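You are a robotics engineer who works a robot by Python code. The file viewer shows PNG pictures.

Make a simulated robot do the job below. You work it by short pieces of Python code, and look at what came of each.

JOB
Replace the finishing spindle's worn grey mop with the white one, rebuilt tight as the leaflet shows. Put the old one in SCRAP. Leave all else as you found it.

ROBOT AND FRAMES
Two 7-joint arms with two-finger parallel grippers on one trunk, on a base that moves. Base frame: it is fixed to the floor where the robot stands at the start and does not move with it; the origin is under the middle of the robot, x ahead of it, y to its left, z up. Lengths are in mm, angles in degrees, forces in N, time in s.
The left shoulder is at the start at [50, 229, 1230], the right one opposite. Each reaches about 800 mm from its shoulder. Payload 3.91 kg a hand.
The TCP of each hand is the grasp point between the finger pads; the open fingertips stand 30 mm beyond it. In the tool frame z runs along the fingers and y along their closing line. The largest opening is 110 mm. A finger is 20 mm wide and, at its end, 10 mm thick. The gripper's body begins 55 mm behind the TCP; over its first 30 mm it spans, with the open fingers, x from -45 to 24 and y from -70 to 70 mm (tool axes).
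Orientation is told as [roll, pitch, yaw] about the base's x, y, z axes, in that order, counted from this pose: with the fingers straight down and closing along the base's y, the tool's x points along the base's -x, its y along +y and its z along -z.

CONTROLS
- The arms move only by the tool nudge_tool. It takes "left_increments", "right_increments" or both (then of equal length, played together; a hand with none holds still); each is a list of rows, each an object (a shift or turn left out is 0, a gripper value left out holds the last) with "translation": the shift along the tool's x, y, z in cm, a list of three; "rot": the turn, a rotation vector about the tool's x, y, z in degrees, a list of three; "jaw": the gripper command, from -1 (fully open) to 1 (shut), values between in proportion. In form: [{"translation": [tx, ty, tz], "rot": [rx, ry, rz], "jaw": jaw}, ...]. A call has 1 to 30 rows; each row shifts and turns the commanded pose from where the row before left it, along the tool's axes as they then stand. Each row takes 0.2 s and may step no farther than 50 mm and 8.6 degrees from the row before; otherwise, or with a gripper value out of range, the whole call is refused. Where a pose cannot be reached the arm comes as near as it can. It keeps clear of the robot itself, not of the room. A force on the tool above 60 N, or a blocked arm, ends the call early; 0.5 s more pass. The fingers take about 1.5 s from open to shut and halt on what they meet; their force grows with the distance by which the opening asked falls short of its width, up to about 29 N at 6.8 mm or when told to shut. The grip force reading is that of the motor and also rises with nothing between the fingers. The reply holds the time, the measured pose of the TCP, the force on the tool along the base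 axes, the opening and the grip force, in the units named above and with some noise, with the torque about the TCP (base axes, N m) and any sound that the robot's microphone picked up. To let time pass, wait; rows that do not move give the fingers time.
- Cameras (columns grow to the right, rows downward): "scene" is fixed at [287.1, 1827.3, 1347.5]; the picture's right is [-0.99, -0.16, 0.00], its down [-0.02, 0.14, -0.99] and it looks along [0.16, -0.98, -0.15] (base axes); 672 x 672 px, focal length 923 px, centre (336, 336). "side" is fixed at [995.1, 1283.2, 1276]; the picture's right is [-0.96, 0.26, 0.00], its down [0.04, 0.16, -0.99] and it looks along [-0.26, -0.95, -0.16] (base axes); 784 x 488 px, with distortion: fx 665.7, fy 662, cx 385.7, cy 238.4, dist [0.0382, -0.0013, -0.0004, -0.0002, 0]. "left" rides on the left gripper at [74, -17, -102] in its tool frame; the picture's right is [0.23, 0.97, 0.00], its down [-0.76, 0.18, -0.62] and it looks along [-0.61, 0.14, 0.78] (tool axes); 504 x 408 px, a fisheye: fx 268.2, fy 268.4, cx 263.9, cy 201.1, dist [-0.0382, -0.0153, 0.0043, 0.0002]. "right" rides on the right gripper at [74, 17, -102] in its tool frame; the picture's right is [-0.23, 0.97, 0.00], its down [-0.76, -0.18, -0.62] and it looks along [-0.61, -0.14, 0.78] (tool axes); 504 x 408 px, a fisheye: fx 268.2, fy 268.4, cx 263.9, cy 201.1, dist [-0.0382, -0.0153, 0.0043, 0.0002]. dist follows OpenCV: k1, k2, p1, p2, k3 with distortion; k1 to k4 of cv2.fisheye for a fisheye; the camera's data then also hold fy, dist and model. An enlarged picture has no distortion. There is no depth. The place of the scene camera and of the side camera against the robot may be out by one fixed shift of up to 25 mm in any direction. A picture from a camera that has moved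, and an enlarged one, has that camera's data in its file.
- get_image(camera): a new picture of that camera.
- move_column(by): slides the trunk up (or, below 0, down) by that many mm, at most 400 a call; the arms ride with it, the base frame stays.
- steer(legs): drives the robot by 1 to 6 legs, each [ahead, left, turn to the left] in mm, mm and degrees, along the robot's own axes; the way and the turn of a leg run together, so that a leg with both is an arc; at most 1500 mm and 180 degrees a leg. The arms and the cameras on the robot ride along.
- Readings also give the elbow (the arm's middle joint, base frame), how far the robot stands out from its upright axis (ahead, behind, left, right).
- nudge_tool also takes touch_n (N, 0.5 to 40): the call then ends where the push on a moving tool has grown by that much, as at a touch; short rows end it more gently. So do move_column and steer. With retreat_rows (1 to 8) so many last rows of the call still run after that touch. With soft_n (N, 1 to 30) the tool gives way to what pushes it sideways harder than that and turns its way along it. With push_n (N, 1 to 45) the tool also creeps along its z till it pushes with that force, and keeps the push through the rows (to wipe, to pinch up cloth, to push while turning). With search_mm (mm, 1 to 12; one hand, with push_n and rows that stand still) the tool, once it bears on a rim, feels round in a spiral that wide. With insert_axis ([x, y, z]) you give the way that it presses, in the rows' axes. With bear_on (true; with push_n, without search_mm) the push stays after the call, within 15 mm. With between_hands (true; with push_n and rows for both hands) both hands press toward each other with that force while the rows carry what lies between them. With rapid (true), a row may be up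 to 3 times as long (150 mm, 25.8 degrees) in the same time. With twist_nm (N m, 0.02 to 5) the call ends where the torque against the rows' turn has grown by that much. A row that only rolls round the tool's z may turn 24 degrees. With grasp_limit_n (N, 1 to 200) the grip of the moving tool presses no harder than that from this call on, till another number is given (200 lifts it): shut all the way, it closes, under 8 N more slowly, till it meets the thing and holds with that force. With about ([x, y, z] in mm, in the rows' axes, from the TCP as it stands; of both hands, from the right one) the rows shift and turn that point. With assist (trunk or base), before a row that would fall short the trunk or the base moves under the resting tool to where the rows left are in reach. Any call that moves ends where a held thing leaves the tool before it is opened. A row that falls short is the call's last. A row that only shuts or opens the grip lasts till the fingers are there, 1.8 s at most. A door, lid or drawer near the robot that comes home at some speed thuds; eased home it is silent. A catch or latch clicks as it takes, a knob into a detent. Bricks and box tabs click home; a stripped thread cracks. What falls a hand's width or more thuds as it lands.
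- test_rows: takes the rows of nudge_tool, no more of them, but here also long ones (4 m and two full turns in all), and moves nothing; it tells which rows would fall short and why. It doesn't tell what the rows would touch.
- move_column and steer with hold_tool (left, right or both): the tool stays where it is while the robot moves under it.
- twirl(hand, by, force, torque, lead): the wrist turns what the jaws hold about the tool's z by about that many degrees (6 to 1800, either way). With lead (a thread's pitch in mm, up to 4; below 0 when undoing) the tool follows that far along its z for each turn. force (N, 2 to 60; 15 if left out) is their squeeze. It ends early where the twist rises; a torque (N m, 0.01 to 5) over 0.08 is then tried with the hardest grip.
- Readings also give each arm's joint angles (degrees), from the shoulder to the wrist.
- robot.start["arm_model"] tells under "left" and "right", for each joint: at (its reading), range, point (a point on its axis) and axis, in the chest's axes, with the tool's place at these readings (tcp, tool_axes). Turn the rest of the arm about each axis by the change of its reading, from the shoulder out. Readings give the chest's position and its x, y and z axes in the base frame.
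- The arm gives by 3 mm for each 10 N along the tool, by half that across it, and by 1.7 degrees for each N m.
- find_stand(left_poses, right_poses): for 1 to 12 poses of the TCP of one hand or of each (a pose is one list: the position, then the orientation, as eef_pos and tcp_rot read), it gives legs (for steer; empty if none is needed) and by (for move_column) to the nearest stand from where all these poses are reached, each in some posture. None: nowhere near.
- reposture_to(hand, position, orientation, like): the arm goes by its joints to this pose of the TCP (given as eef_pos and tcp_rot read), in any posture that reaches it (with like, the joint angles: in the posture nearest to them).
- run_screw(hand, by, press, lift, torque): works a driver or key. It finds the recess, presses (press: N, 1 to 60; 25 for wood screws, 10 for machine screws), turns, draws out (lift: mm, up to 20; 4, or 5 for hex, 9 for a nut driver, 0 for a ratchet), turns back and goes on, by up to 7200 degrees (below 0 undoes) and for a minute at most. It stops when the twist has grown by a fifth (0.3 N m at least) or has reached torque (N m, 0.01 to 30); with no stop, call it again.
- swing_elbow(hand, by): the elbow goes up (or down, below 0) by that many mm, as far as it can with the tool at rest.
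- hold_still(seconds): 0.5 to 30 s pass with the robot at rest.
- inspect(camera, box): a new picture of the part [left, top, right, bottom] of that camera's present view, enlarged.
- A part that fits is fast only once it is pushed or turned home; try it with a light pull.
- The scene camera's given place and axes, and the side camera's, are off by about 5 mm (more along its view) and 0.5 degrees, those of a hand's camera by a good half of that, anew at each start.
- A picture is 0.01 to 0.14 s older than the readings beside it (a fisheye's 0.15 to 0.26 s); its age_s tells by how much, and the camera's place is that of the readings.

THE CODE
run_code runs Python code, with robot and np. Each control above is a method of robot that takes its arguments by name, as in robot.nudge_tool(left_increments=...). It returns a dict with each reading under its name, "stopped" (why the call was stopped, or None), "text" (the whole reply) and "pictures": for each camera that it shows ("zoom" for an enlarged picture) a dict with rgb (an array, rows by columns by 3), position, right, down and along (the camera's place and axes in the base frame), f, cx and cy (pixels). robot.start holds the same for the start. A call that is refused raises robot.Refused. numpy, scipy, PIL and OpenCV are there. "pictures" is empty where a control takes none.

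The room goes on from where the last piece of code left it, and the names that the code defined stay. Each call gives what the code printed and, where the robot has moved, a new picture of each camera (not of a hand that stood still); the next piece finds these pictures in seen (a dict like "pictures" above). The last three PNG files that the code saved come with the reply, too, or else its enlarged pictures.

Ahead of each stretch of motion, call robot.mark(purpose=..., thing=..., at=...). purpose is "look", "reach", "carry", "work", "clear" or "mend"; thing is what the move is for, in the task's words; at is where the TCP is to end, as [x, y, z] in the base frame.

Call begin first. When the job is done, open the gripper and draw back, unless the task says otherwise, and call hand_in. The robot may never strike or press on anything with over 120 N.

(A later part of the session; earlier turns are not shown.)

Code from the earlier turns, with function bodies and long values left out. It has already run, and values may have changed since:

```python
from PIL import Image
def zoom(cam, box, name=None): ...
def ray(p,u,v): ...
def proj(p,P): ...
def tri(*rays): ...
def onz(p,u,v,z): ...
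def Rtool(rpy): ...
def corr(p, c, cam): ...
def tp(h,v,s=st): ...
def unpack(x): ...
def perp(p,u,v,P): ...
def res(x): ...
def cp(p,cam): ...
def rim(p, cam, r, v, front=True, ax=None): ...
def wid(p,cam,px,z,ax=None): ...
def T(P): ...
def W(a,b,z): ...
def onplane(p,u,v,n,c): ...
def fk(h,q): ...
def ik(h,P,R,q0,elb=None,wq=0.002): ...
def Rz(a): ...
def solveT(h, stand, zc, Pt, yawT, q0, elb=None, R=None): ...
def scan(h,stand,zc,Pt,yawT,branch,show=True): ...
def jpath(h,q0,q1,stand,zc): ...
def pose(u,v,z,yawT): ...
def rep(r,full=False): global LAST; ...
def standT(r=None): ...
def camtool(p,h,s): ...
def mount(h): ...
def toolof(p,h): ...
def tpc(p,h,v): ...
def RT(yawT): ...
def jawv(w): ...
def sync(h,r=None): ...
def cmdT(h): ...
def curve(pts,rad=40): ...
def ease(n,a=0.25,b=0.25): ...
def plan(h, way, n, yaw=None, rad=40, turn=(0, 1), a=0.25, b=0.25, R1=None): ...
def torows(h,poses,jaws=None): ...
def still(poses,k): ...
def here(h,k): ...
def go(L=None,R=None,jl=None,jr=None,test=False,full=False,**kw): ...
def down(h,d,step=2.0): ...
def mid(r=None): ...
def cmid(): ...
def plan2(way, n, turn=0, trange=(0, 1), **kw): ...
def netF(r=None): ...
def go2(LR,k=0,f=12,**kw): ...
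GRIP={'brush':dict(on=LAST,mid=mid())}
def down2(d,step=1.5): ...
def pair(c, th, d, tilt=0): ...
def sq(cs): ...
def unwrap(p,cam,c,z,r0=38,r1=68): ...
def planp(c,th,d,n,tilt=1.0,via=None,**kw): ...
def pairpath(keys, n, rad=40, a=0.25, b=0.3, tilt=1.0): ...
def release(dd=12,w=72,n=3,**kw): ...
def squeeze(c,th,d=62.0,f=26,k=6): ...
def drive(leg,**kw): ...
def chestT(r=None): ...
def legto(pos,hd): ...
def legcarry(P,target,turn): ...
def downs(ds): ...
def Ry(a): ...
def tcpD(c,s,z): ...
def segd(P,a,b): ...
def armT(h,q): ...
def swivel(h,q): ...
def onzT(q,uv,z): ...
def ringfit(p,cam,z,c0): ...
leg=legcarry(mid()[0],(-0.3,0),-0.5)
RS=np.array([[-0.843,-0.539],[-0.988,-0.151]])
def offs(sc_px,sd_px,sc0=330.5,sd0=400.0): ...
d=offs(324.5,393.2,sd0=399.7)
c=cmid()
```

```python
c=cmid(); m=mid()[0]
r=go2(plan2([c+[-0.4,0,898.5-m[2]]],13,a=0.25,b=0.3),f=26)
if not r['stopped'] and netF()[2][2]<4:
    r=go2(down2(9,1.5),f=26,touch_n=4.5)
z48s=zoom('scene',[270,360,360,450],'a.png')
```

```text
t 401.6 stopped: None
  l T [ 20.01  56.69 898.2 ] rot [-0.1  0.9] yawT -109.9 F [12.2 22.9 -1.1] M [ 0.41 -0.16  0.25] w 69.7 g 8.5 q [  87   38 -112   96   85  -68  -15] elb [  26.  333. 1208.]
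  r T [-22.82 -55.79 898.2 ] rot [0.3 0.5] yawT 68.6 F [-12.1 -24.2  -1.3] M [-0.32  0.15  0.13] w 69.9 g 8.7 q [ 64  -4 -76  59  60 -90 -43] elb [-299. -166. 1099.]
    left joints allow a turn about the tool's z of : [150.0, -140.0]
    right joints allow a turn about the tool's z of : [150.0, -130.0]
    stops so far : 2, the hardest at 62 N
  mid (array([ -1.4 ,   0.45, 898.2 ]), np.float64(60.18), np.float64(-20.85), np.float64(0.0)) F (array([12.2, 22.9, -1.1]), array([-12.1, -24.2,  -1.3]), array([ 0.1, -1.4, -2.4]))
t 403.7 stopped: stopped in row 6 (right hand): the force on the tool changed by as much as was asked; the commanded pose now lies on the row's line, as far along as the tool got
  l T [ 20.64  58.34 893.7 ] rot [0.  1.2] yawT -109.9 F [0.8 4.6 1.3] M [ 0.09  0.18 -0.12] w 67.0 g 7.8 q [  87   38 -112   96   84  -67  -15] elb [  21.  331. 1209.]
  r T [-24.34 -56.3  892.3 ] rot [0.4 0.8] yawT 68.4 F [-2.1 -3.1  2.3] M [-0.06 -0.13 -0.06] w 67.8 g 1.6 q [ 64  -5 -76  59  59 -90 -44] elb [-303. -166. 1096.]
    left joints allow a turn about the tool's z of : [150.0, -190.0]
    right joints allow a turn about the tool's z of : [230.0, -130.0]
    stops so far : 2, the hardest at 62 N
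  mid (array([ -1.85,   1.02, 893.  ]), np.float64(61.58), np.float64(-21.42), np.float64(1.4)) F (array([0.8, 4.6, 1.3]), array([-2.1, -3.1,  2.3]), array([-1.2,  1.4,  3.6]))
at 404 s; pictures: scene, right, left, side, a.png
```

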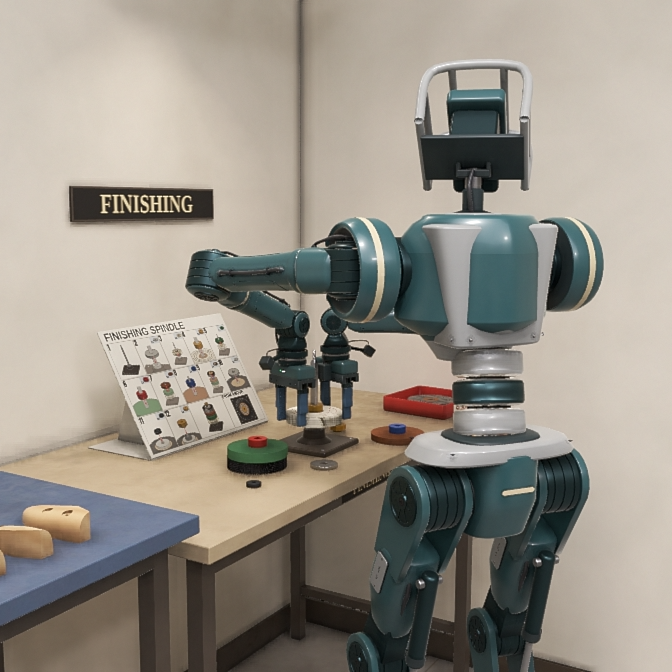

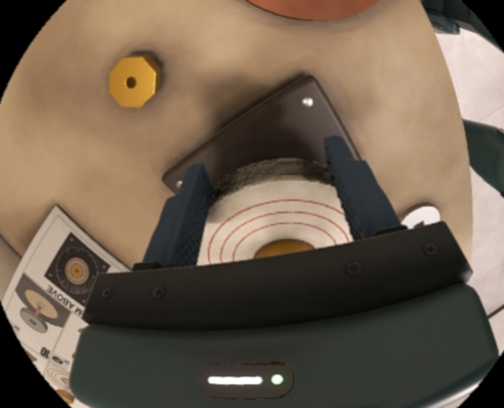

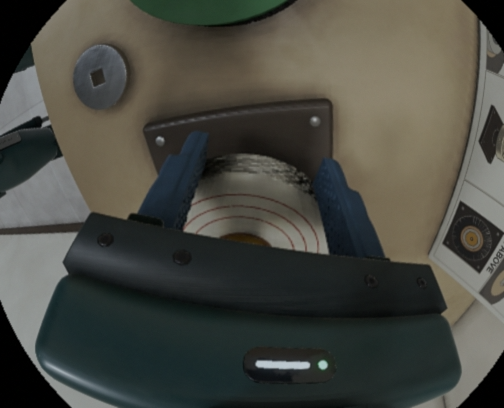

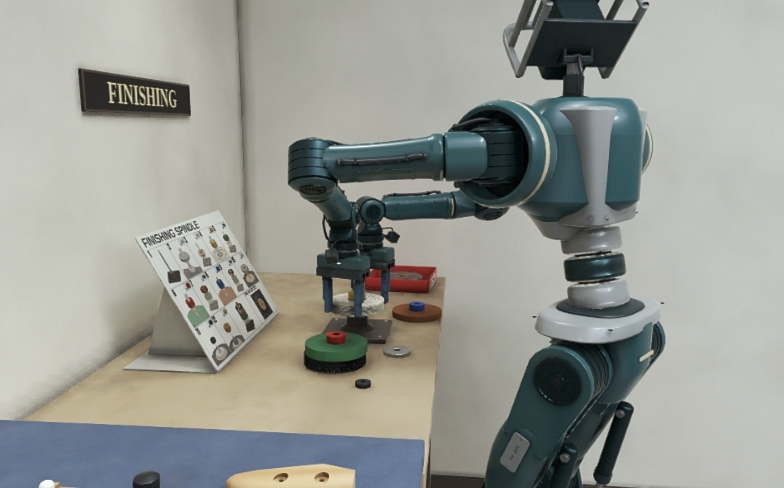

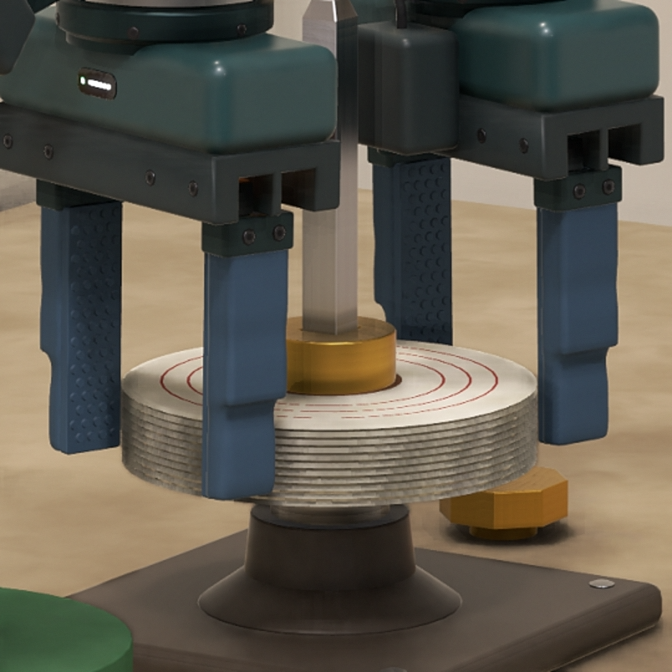

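```python
robot.mark(purpose='clear',thing='white mop on the spindle',at=list(W(0,0,1064)))
r=release(dd=9,w=70,n=3)
m=mid()
Ll,Rr=pairpath([((m[0][0],m[0][1],1064),-21.4,71)],9)
r=go(L=Ll,R=Rr); sync('left'); sync('right')
GC=np.array([13.0,199.5])
robot.mark(purpose='reach',thing='green wheel (with the red spacer), between both hands',at=list(W(*GC,860)))
leg=legcarry(mid()[0],GC,20); print(leg)
if not r['stopped']:
    r=drive(leg); sync('left'); sync('right')
    z49r=zoom('right',[235,90,315,170],'a.png'); z49l=zoom('left',[213,90,293,170],'b.png'); z49s=zoom('scene',[280,385,350,455],'c.png')
```

```text
t 406.4 stopped: None
  l T [ 24.5   65.31 893.8 ] rot [-0.2  0.7] yawT -110.0 F [ 0.3 -0.5 -0.7] M [-0.01  0.01 -0.01] w 69.6 g 0.0 q [  87   40 -112   96   84  -67  -16] elb [  23.  340. 1207.]
  r T [-25.04 -64.68 892.2 ] rot [0.4 0.6] yawT 68.3 F [-0.2 -0.3 -0.4] M [ 0.03 -0.02  0.01] w 69.4 g 0.1 q [ 64  -3 -76  60  60 -90 -44] elb [-306. -172. 1096.]
    left joints allow a turn about the tool's z of : [150.0, -190.0]
    right joints allow a turn about the tool's z of : [230.0, -130.0]
    stops so far : 2, the hardest at 62 N
(array([ -0.27,   0.31, 893.  ]), np.float64(69.56), np.float64(-20.86), np.float64(1.6))
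t 408.5 stopped: None
  l T [  24.58   66.96 1061.  ] rot [ 0.3 -0.9] yawT -111.5 F [-0.4 -0.1 -0.1] M [-0.01 -0.   -0.03] w 69.6 g 0.1 q [ 104   45 -104  104   98  -83  -19] elb [  21.  369. 1282.]
  r T [ -27.23  -64.06 1063.6 ] rot [-0.4 -0.9] yawT 68.7 F [-0.6  0.3  0.1] M [-0.   -0.02 -0.02] w 69.4 g 0.1 q [  80    0  -70   70   74 -104  -38] elb [-293. -200. 1185.]
    left joints allow a turn about the tool's z of : [150.0, -190.0]
    right joints allow a turn about the tool's z of : [210.0, -130.0]
    stops so far : 2, the hardest at 62 N
[-28.7, 20.1, 20.0]
t 410.3 stopped: None
  l T [  15.3   269.77 1062.2 ] rot [ 0.3 -0.9] yawT -91.4 F [-0.4  0.2  0.2] M [-0.04 -0.01  0.02] w 69.6 g 0.0 q [ 104   45 -104  104   98  -83  -19] elb [ -98.  555. 1280.]
  r T [  11.18  129.73 1063.8 ] rot [-0.4 -0.9] yawT 88.9 F [-0.4  0.4  0.3] M [-0.04 -0.01  0.02] w 69.4 g 0.0 q [  80    0  -70   70   74 -104  -38] elb [-189.  -89. 1185.]
    stops so far : 2, the hardest at 62 N
  stand (np.float64(-474.8), np.float64(207.7), -15.4) chest [-477.17  206.22 1229.1 ] mid (array([  13.24,  199.75, 1063.  ]), np.float64(70.05), np.float64(-1.68), np.float64(-1.6)) cmid [  14.13  201.59 1061.7 ] F (array([-0.4,  0.2,  0.2]), array([-0.4,  0.4,  0.3]), array([-0.8,  0.6,  0.5]))
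at 410 s; pictures: scene, right, left, side, a.png, b.png, c.png
```

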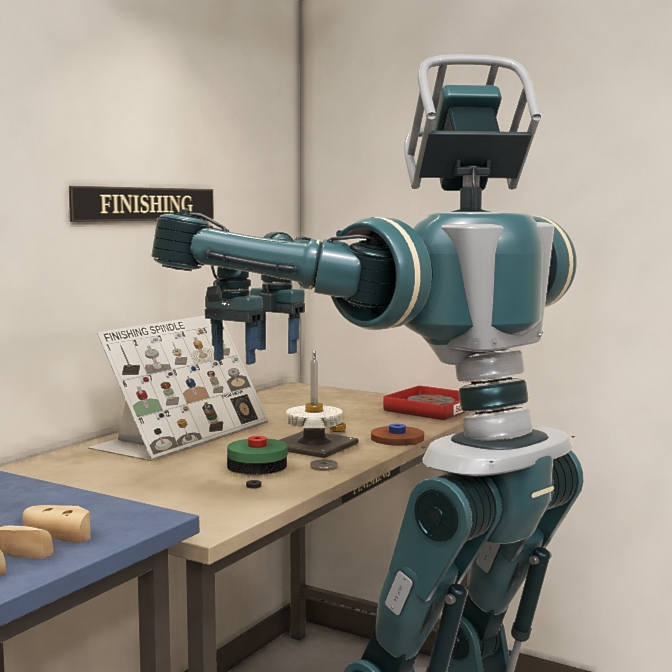

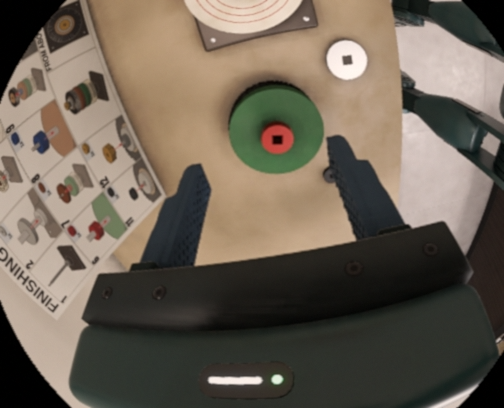

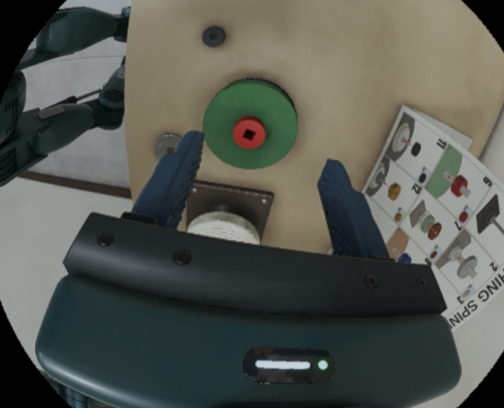

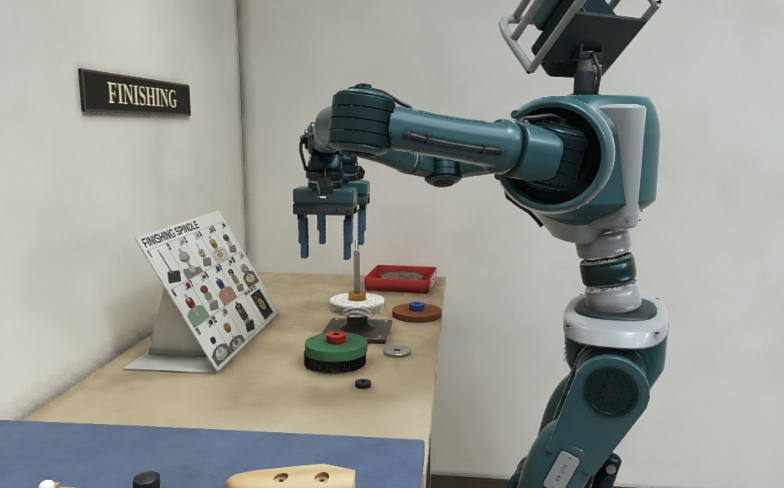

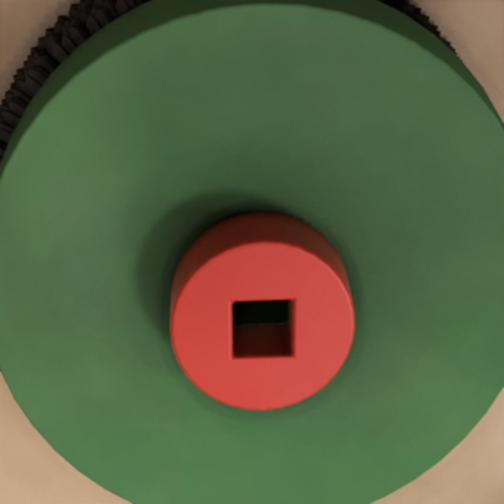

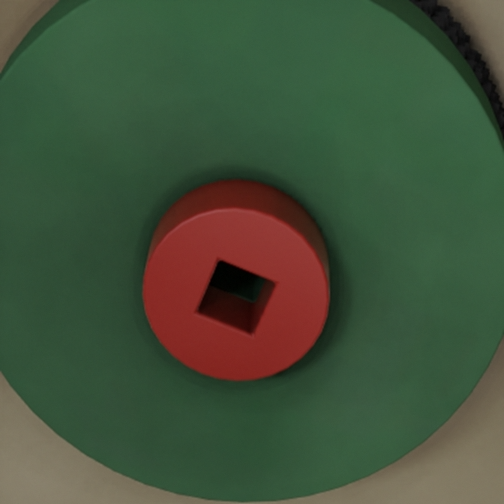

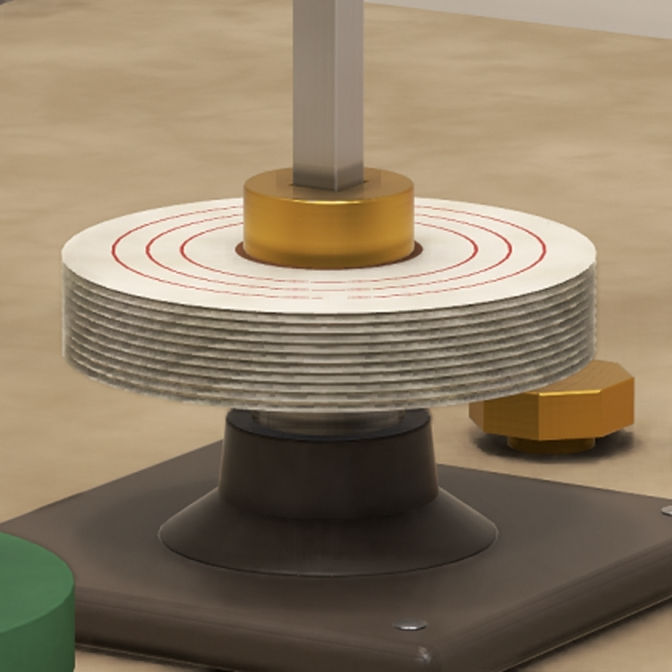

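```python
a=sq(onzT(cp(z49r,'right'),[(230,300),(296,298),(295,358),(232,359)],862)); b=sq(onzT(cp(z49l,'left'),[(219,258),(278,282),(254,335),(195,312)],862)); print(a,b)
GC=(a[0][:2]+b[0][:2])/2; GYAW=(a[1]+b[1])/2; TH4=-1.5
Ll,Rr=pairpath([((*GC,872),TH4,71),((*GC,861),TH4,66.5)],12,rad=5,b=0.35)
t=go(L=Ll,R=Rr,test=True)
r=go(L=still(Ll,1),R=still(Rr,1)); sync('left'); sync('right'); print(mid())
if not r['stopped']:
    r=squeeze((*GC,861.5),TH4,d=62.5)
z50s=zoom('scene',[212,395,302,485],'a.png')
```

```text
(array([ 11.91, 201.87, 862.  ]), np.float64(-12.05), np.float64(13.94)) (array([ 10.67, 201.94, 862.  ]), np.float64(-12.05), np.float64(13.48))
test: every row is in reach
t 413.4 stopped: None
  l T [ 11.19 270.04 859.9 ] rot [-0.2 -1.1] yawT -91.5 F [-0.4  0.5 -0.2] M [ 0.04 -0.   -0.03] w 69.6 g 0.0 q [  82   39 -113   94   82  -62  -18] elb [ -82.  522. 1188.]
  r T [  6.82 136.49 860.5 ] rot [-0.2 -0.9] yawT 88.4 F [-0.3  0.1  0.1] M [-0.05  0.04  0.02] w 69.4 g 0.1 q [ 63  -3 -81  58  62 -83 -43] elb [-215.  -68. 1092.]
    left joints allow a turn about the tool's z of : [150.0, -190.0]
    right joints allow a turn about the tool's z of : [240.0, -130.0]
    stops so far : 2, the hardest at 62 N
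(array([  9.01, 203.27, 860.2 ]), np.float64(66.82), np.float64(-1.88), np.float64(-0.6))
t 414.0 stopped: None
  l T [ 13.49 263.32 861.6 ] rot [ 0.3 -0.8] yawT -91.4 F [ 0.1  0.7 -0.6] M [-0.01  0.01  0.  ] w 69.6 g 0.0 q [  82   38 -113   94   82  -62  -17] elb [ -79.  517. 1192.]
  r T [ 11.58 138.85 862.3 ] rot [ 0.5 -1. ] yawT 88.4 F [-0.9 -0.5  0.3] M [-0.01  0.03 -0.01] w 69.4 g 0.1 q [ 63  -4 -81  56  63 -83 -44] elb [-212.  -57. 1095.]
    left joints allow a turn about the tool's z of : [150.0, -190.0]
    right joints allow a turn about the tool's z of : [230.0, -130.0]
    stops so far : 2, the hardest at 62 N
t 415.4 stopped: None
  l T [ 14.62 261.07 862.7 ] rot [-0.3  1. ] yawT -92.7 F [ 2.  27.2  4.9] M [ 0.43  0.25 -0.82] w 69.6 g 0.1 q [  82   36 -113   92   82  -64  -18] elb [ -75.  507. 1187.]
  r T [ 12.15 139.3  861.6 ] rot [1.  0.7] yawT 89.5 F [ -2.3 -24.1   4.2] M [-0.37  0.26  0.92] w 69.9 g 1.7 q [ 64  -6 -81  53  62 -84 -46] elb [-213.  -52. 1098.]
    left_mean force : [8.27, 18.08, 4.5]
    right_mean force : [-7.98, -16.21, 2.91]
    left joints allow a turn about the tool's z of : [150.0, -150.0]
    right joints allow a turn about the tool's z of : [140.0, -130.0]
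    stops so far : 2, the hardest at 62 N
  mid (array([ 13.39, 200.19, 862.15]), np.float64(60.9), np.float64(-1.16), np.float64(1.1)) F (array([ 0.9, 19.9,  4.5]), array([ -1.3, -18. ,   2.9]), array([-0.4,  1.8,  7.4]))
at 415 s; pictures: scene, right, left, side, a.png
```

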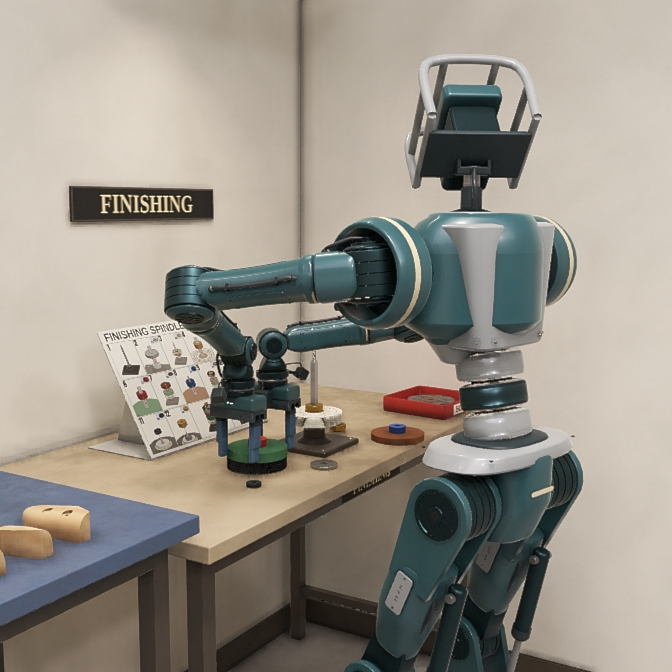

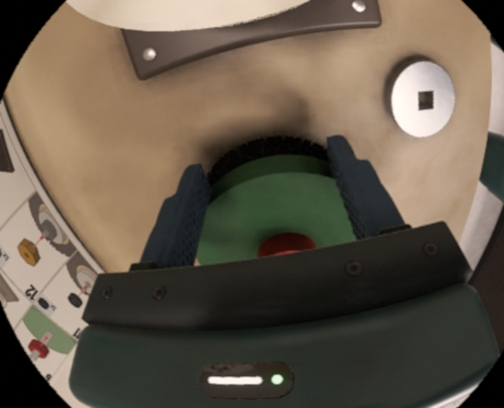

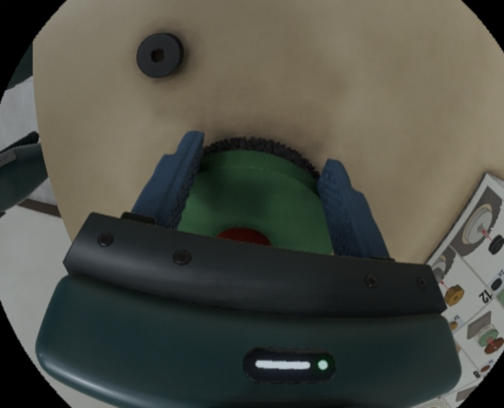

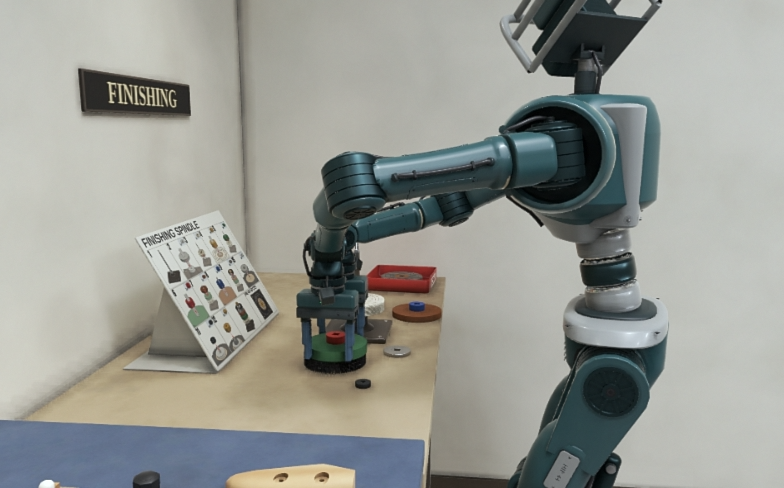

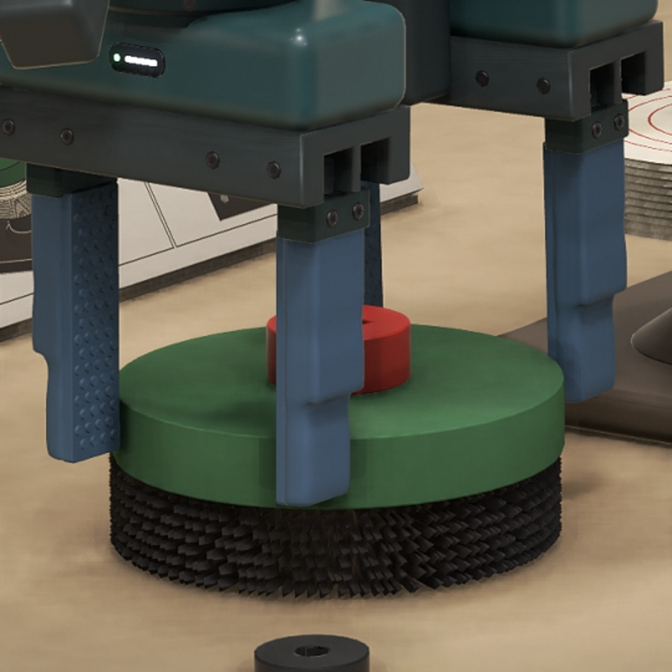

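```python
r=go2((here('left',3),here('right',3)),f=26,jl={0:0},jr={0:0},grasp_limit_n=10)
```

```text
t 421.0 stopped: None
  l T [ 14.64 260.76 862.7 ] rot [-0.3  1. ] yawT -92.6 F [ 0.5 25.3  5.8] M [ 0.44  0.27 -0.67] w 69.4 g 8.3 q [  82   36 -113   92   82  -64  -18] elb [ -75.  507. 1187.]
  r T [ 11.82 139.06 861.8 ] rot [0.8 0.8] yawT 89.5 F [ -1.9 -24.2   3.5] M [-0.43  0.33  0.65] w 68.0 g 8.5 q [ 63  -6 -81  54  62 -84 -46] elb [-209.  -51. 1096.]
    left_mean force : [10.08, 23.52, 5.47]
    right_mean force : [-10.86, -21.8, 3.67]
    left joints allow a turn about the tool's z of : [150.0, -150.0]
    right joints allow a turn about the tool's z of : [140.0, -130.0]
    stops so far : 2, the hardest at 62 N
  mid (array([ 13.23, 199.91, 862.25]), np.float64(60.87), np.float64(-1.33), np.float64(0.9)) F (array([ 0.5, 25.6,  5.5]), array([ -1.9, -24.3,   3.7]), array([-1.4,  1.3,  9.1]))
at 421 s; pictures: scene, side
```

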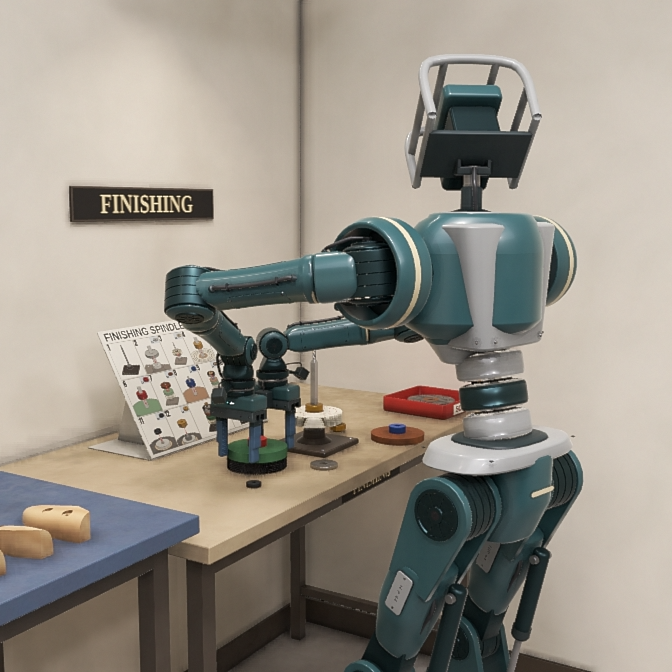

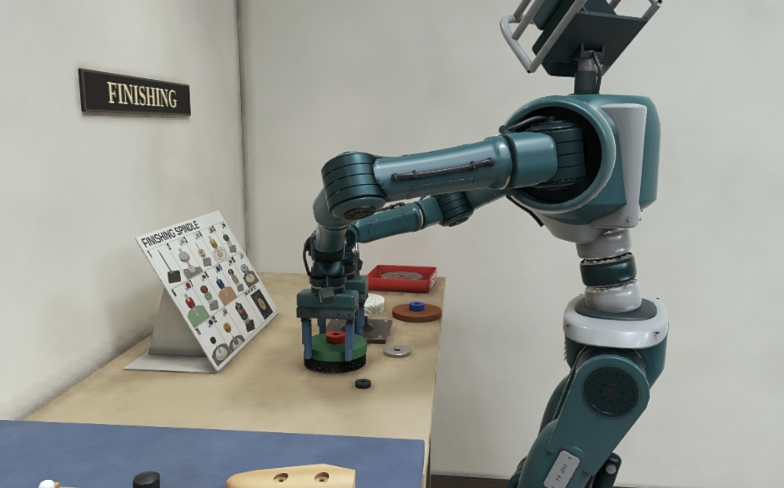

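```python
GRIP['green']['re']=mid()
robot.mark(purpose='carry',thing='green wheel with the red spacer onto the spindle',at=list(W(0,0,934)))
c=cmid(); r=go2(plan2([c+[0,0,219]],18,a=0.3,b=0.25),f=26)
z51d=zoom('side',[285,205,385,275],'b.png'); z51s=zoom('scene',[210,305,300,385],'a.png')
```

```text
t 426.1 stopped: None
  l T [  15.78  259.82 1079.4 ] rot [0.2 1.1] yawT -92.0 F [ 3.9 25.7 -1.1] M [ 0.53  0.01 -0.41] w 68.9 g 8.3 q [102  43 -98 102  98 -89 -18] elb [ -88.  539. 1278.]
  r T [  13.83  138.36 1078.8 ] rot [0.5 0.8] yawT 89.4 F [ -3.3 -26.8  -0.9] M [-0.59 -0.01  0.84] w 66.9 g 8.3 q [  81   -4  -68   66   72 -108  -39] elb [-186.  -67. 1190.]
    left joints allow a turn about the tool's z of : [150.0, -170.0]
    right joints allow a turn about the tool's z of : [150.0, -130.0]
    stops so far : 2, the hardest at 62 N
  mid (array([  14.8 ,  199.09, 1079.1 ]), np.float64(60.74), np.float64(-0.92), np.float64(0.6)) F (array([ 3.9, 25.7, -1.1]), array([ -3.3, -26.8,  -0.9]), array([ 0.7, -1.1, -2. ]))
at 428 s; pictures: scene, right, left, side, b.png, a.png
```

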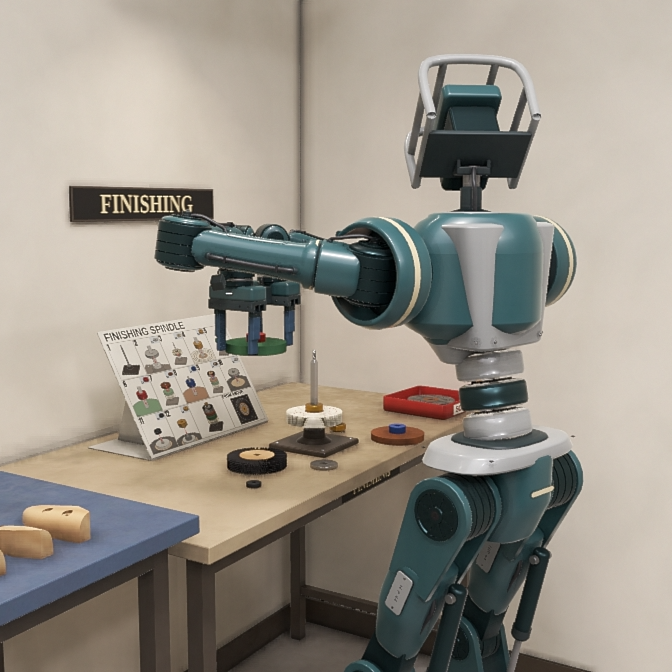

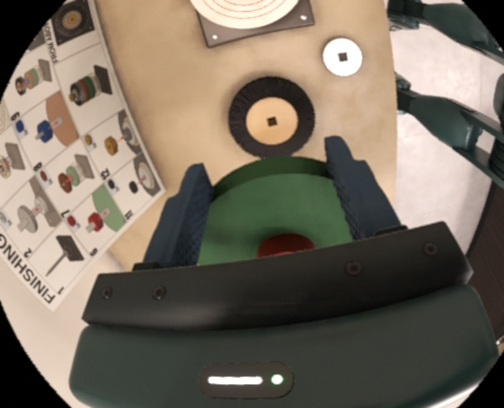

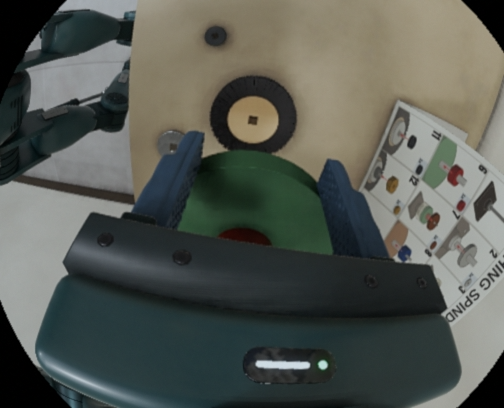

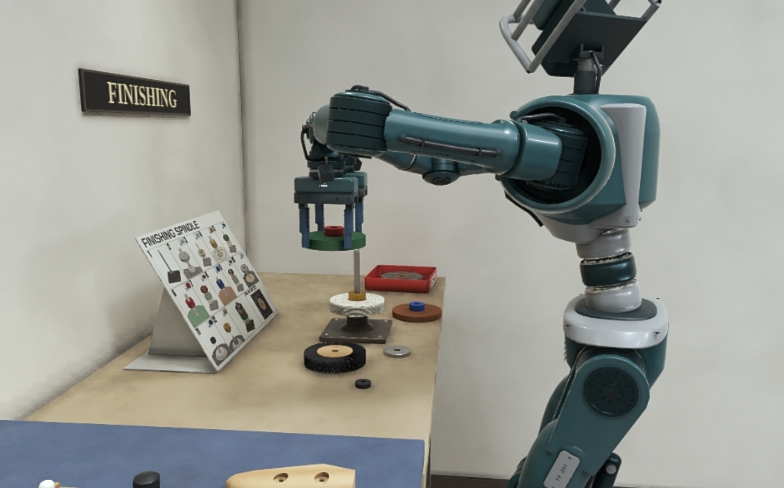

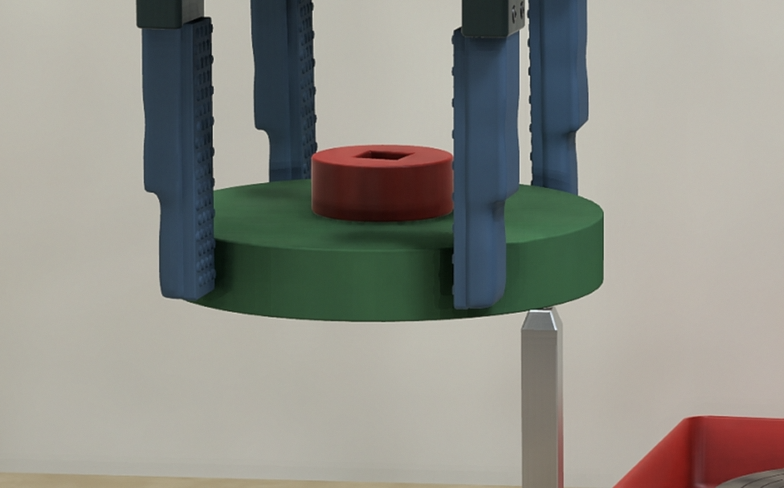

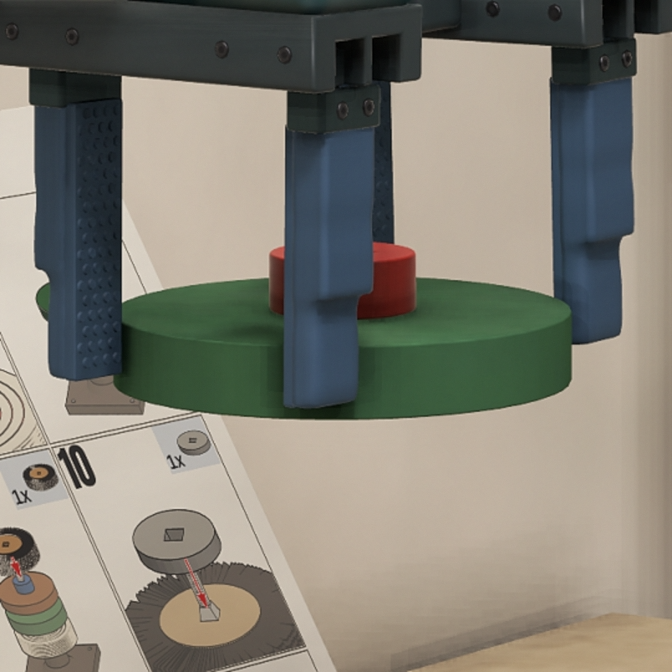

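```python
z52r=zoom('right',[243,91,303,151],'c.png'); z52l=zoom('left',[223,90,283,150])
leg=legcarry(mid()[0],(0.8,0.3),12.7); print(leg)
r=drive(leg)
z46s=zoom('scene',[270,300,360,390],'a.png'); z46d=zoom('side',[310,200,400,290],'b.png')
```

```text
[44.9, -304.6, 12.7]
t 435.7 stopped: None
  l T [ -14.25   63.17 1079.6 ] rot [0.3 1. ] yawT -79.0 F [-3.1 25.9  0.1] M [ 0.46  0.05 -0.41] w 68.9 g 8.3 q [102  43 -98 102  98 -89 -18] elb [-178.  312. 1278.]
  r T [  13.03  -56.89 1080.2 ] rot [0.5 0.6] yawT 102.4 F [  2.6 -25.7  -0.6] M [-0.55 -0.07  0.67] w 66.8 g 8.2 q [  81   -4  -68   66   72 -108  -39] elb [-132. -301. 1190.]
    stops so far : 2, the hardest at 62 N
  stand (np.float64(-485.1), np.float64(-103.0), -2.7) chest [-480.46 -101.2  1230.9 ] mid (array([  -0.61,    3.14, 1079.9 ]), np.float64(61.56), np.float64(12.8), np.float64(-0.6)) cmid [  -2.84    4.29 1080.7 ] F (array([-3.1, 25.9,  0.1]), array([  2.6, -25.7,  -0.6]), array([-0.5,  0.1, -0.5]))
at 437 s; pictures: scene, right, left, side, c.png, a.png, b.png
```

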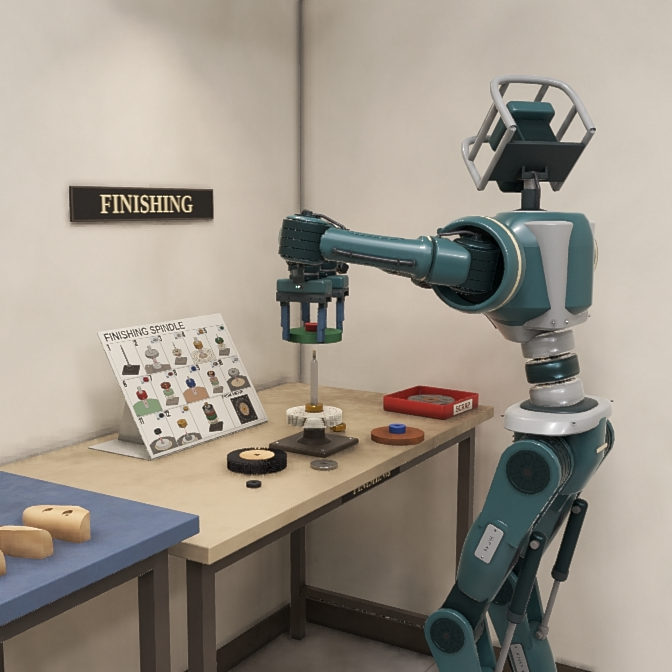

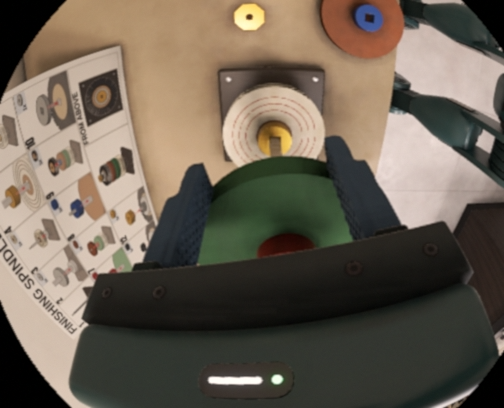

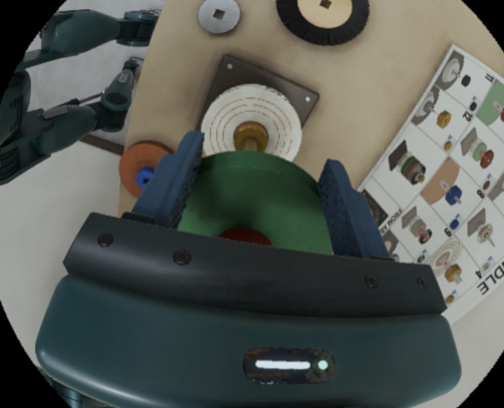

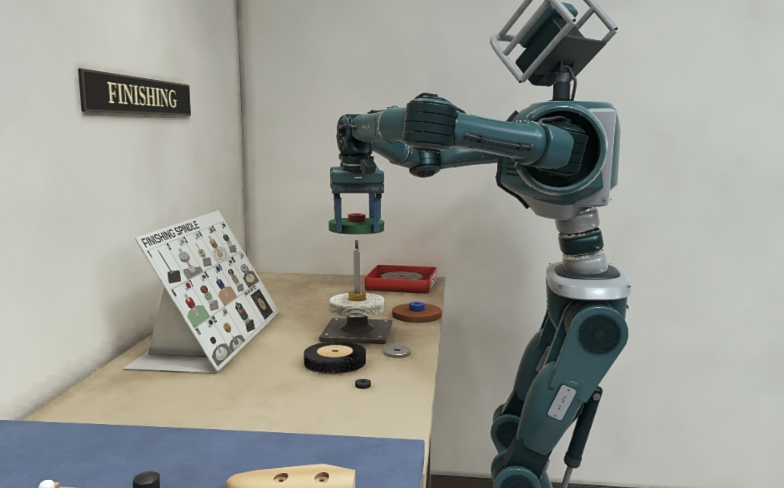

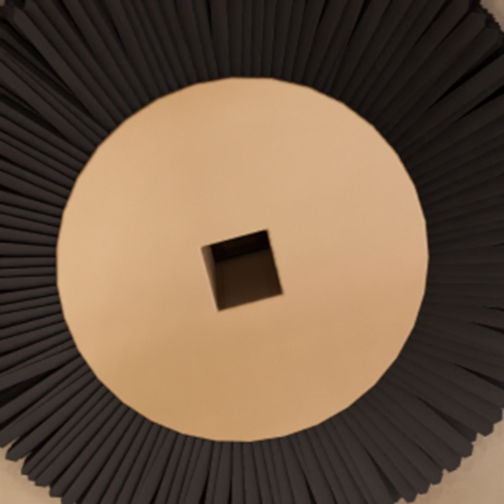

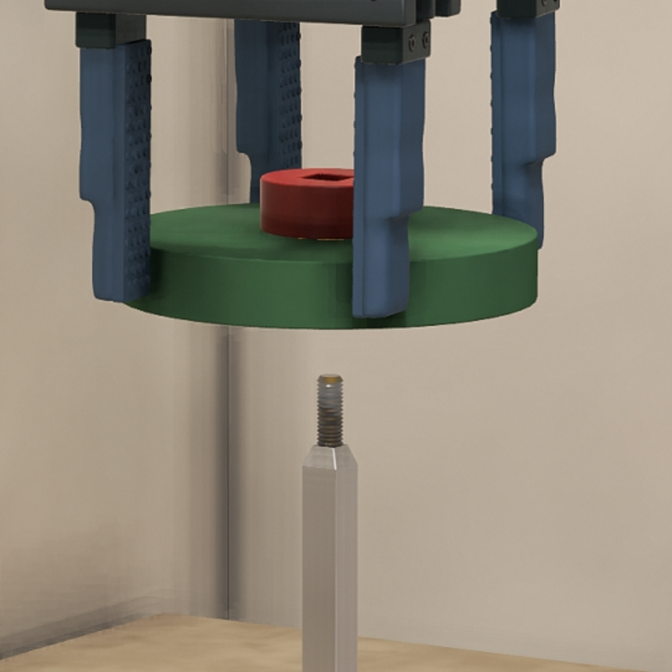

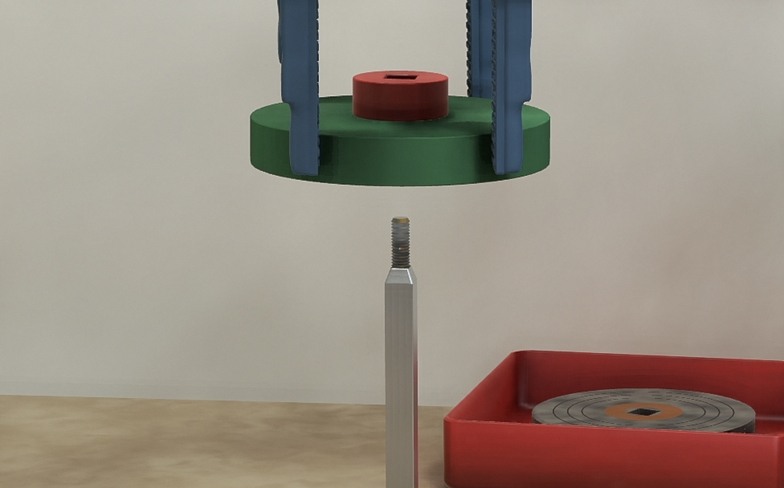

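```python
import inspect as _i
print(mid(), cmid(), netF())
```

```text
(array([  -0.61,    3.14, 1079.9 ]), np.float64(61.56), np.float64(12.8), np.float64(-0.6)) [  -2.84    4.29 1080.7 ] (array([-3.1, 25.9,  0.1]), array([  2.6, -25.7,  -0.6]), array([-0.5,  0.1, -0.5]))
at 437 s; pictures: none, as the robot has not moved
```

```python
print(RS)
zoom('scene',[270,300,360,390],'a.png'); zoom('side',[310,200,400,290],'b.png')
p=robot.get_image(camera='scene')['pictures']['scene']; Image.fromarray(p['rgb']).save('c.png')
print(offs(327.5,400.3,sd0=399.7))
```

```text
[[-0.84 -0.54]
 [-0.99 -0.15]]
[-0.67  2.7 ]
at 441 s; pictures: a.png, b.png, c.png
```

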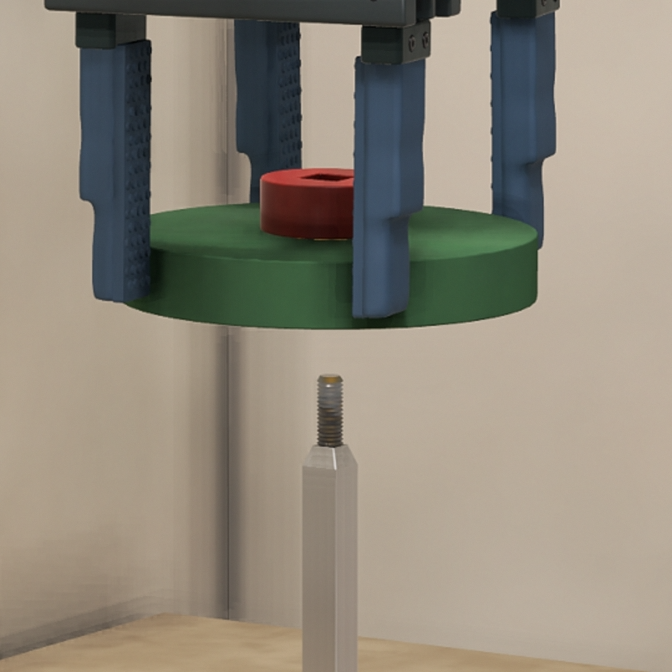

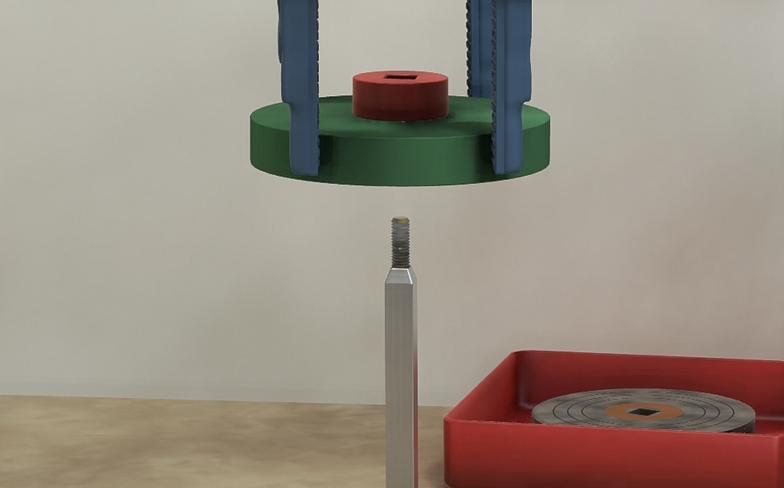

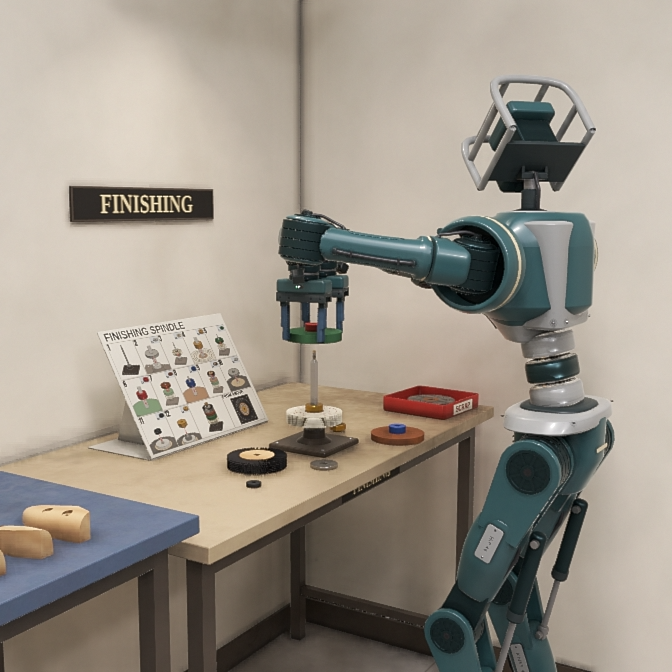

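```python
c=cmid(); tgt=c+np.array([0.4,-2.8,-19])
robot.mark(purpose='carry',thing='green wheel with red spacer',at=list(map(float,W(-0.6,0,934))))
r=go2(plan2([c+np.array([0.4,-2.8,-10]),tgt],6,rad=4),k=1,f=26)
zoom('scene',[270,300,360,390],'a.png'); zoom('side',[310,200,400,290],'b.png')
```

```text
t 442.8 stopped: None
  l T [ -12.37   60.16 1060.  ] rot [0.3 1. ] yawT -79.1 F [-3.2 25.4 -0.9] M [ 0.49  0.04 -0.42] w 69.4 g 7.7 q [100  42 -99 102  96 -87 -18] elb [-175.  309. 1269.]
  r T [  11.89  -59.94 1061.1 ] rot [0.5 0.5] yawT 102.3 F [  4.  -25.3  -0.9] M [-0.53 -0.06  0.71] w 66.6 g 8.3 q [  79   -3  -69   67   70 -106  -39] elb [-132. -311. 1181.]
    left joints allow a turn about the tool's z of : [150.0, -150.0]
    right joints allow a turn about the tool's z of : [150.0, -130.0]
    stops so far : 2, the hardest at 62 N
  mid (array([  -0.24,    0.11, 1060.55]), np.float64(61.26), np.float64(11.42), np.float64(-1.1)) F (array([-3.2, 25.4, -0.9]), array([  4. , -25.3,  -0.9]), array([ 0.9,  0. , -1.8]))
at 444 s; pictures: scene, right, left, side, a.png, b.png
```

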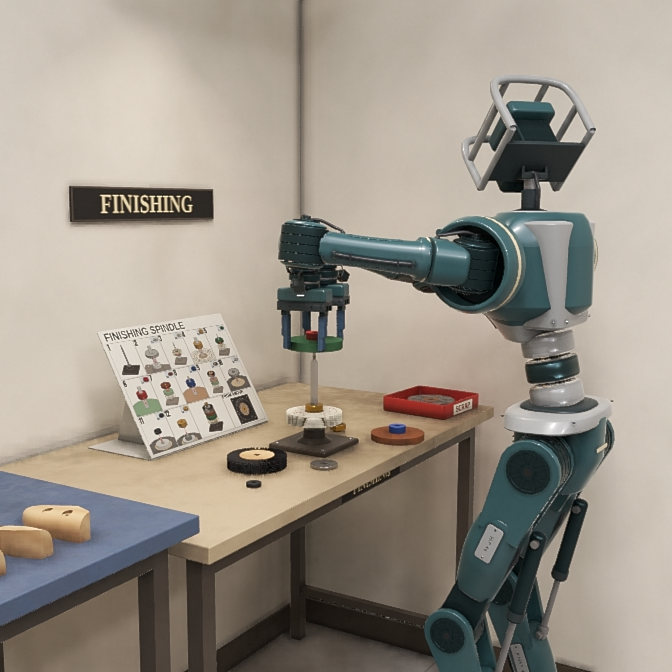

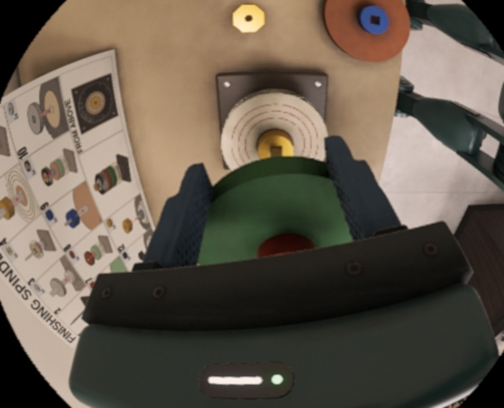

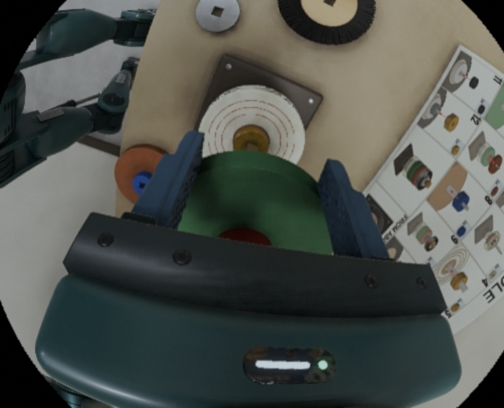

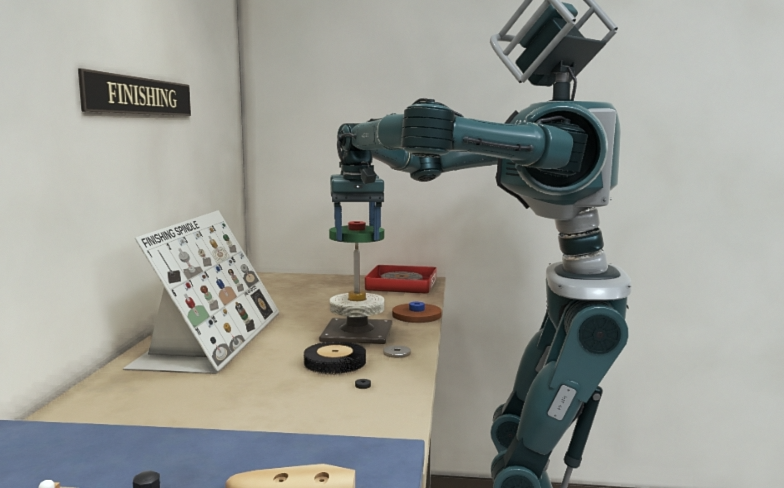

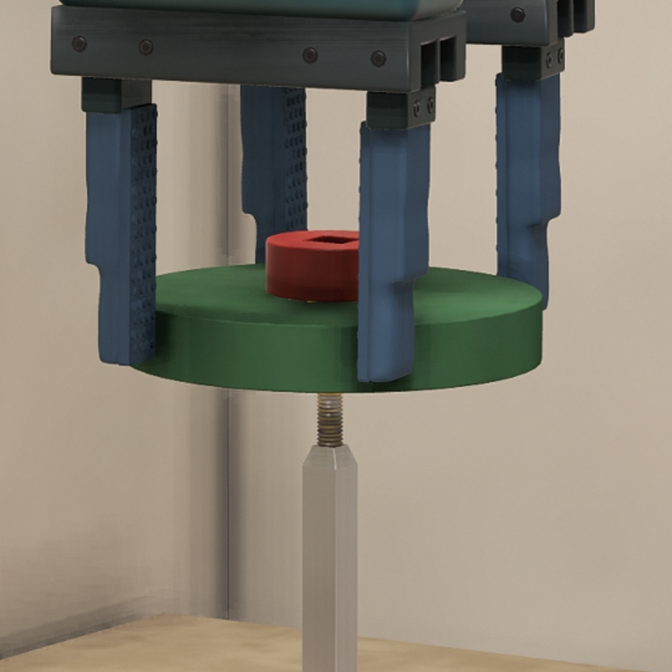

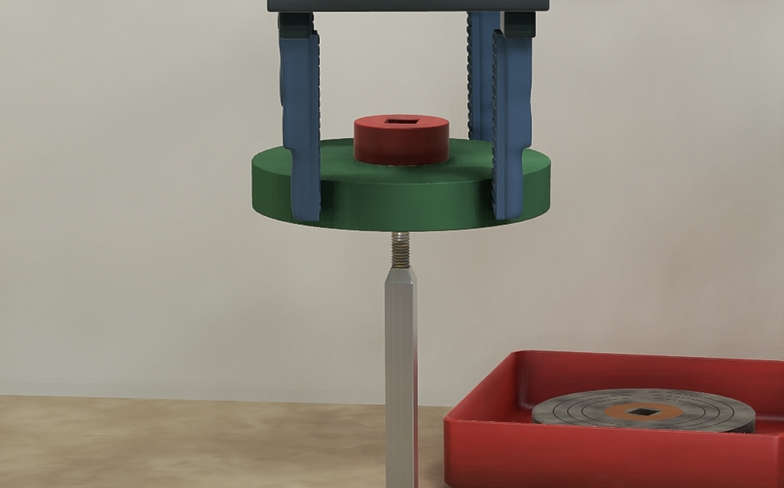

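```python
a=zoom('side',[345,212,370,232],'a.png'); b=zoom('scene',[302,322,327,347],'b.png'); c_=zoom('side',[344,240,369,260],'c.png')
```

```text
at 448 s; pictures: a.png, b.png, c.png
```

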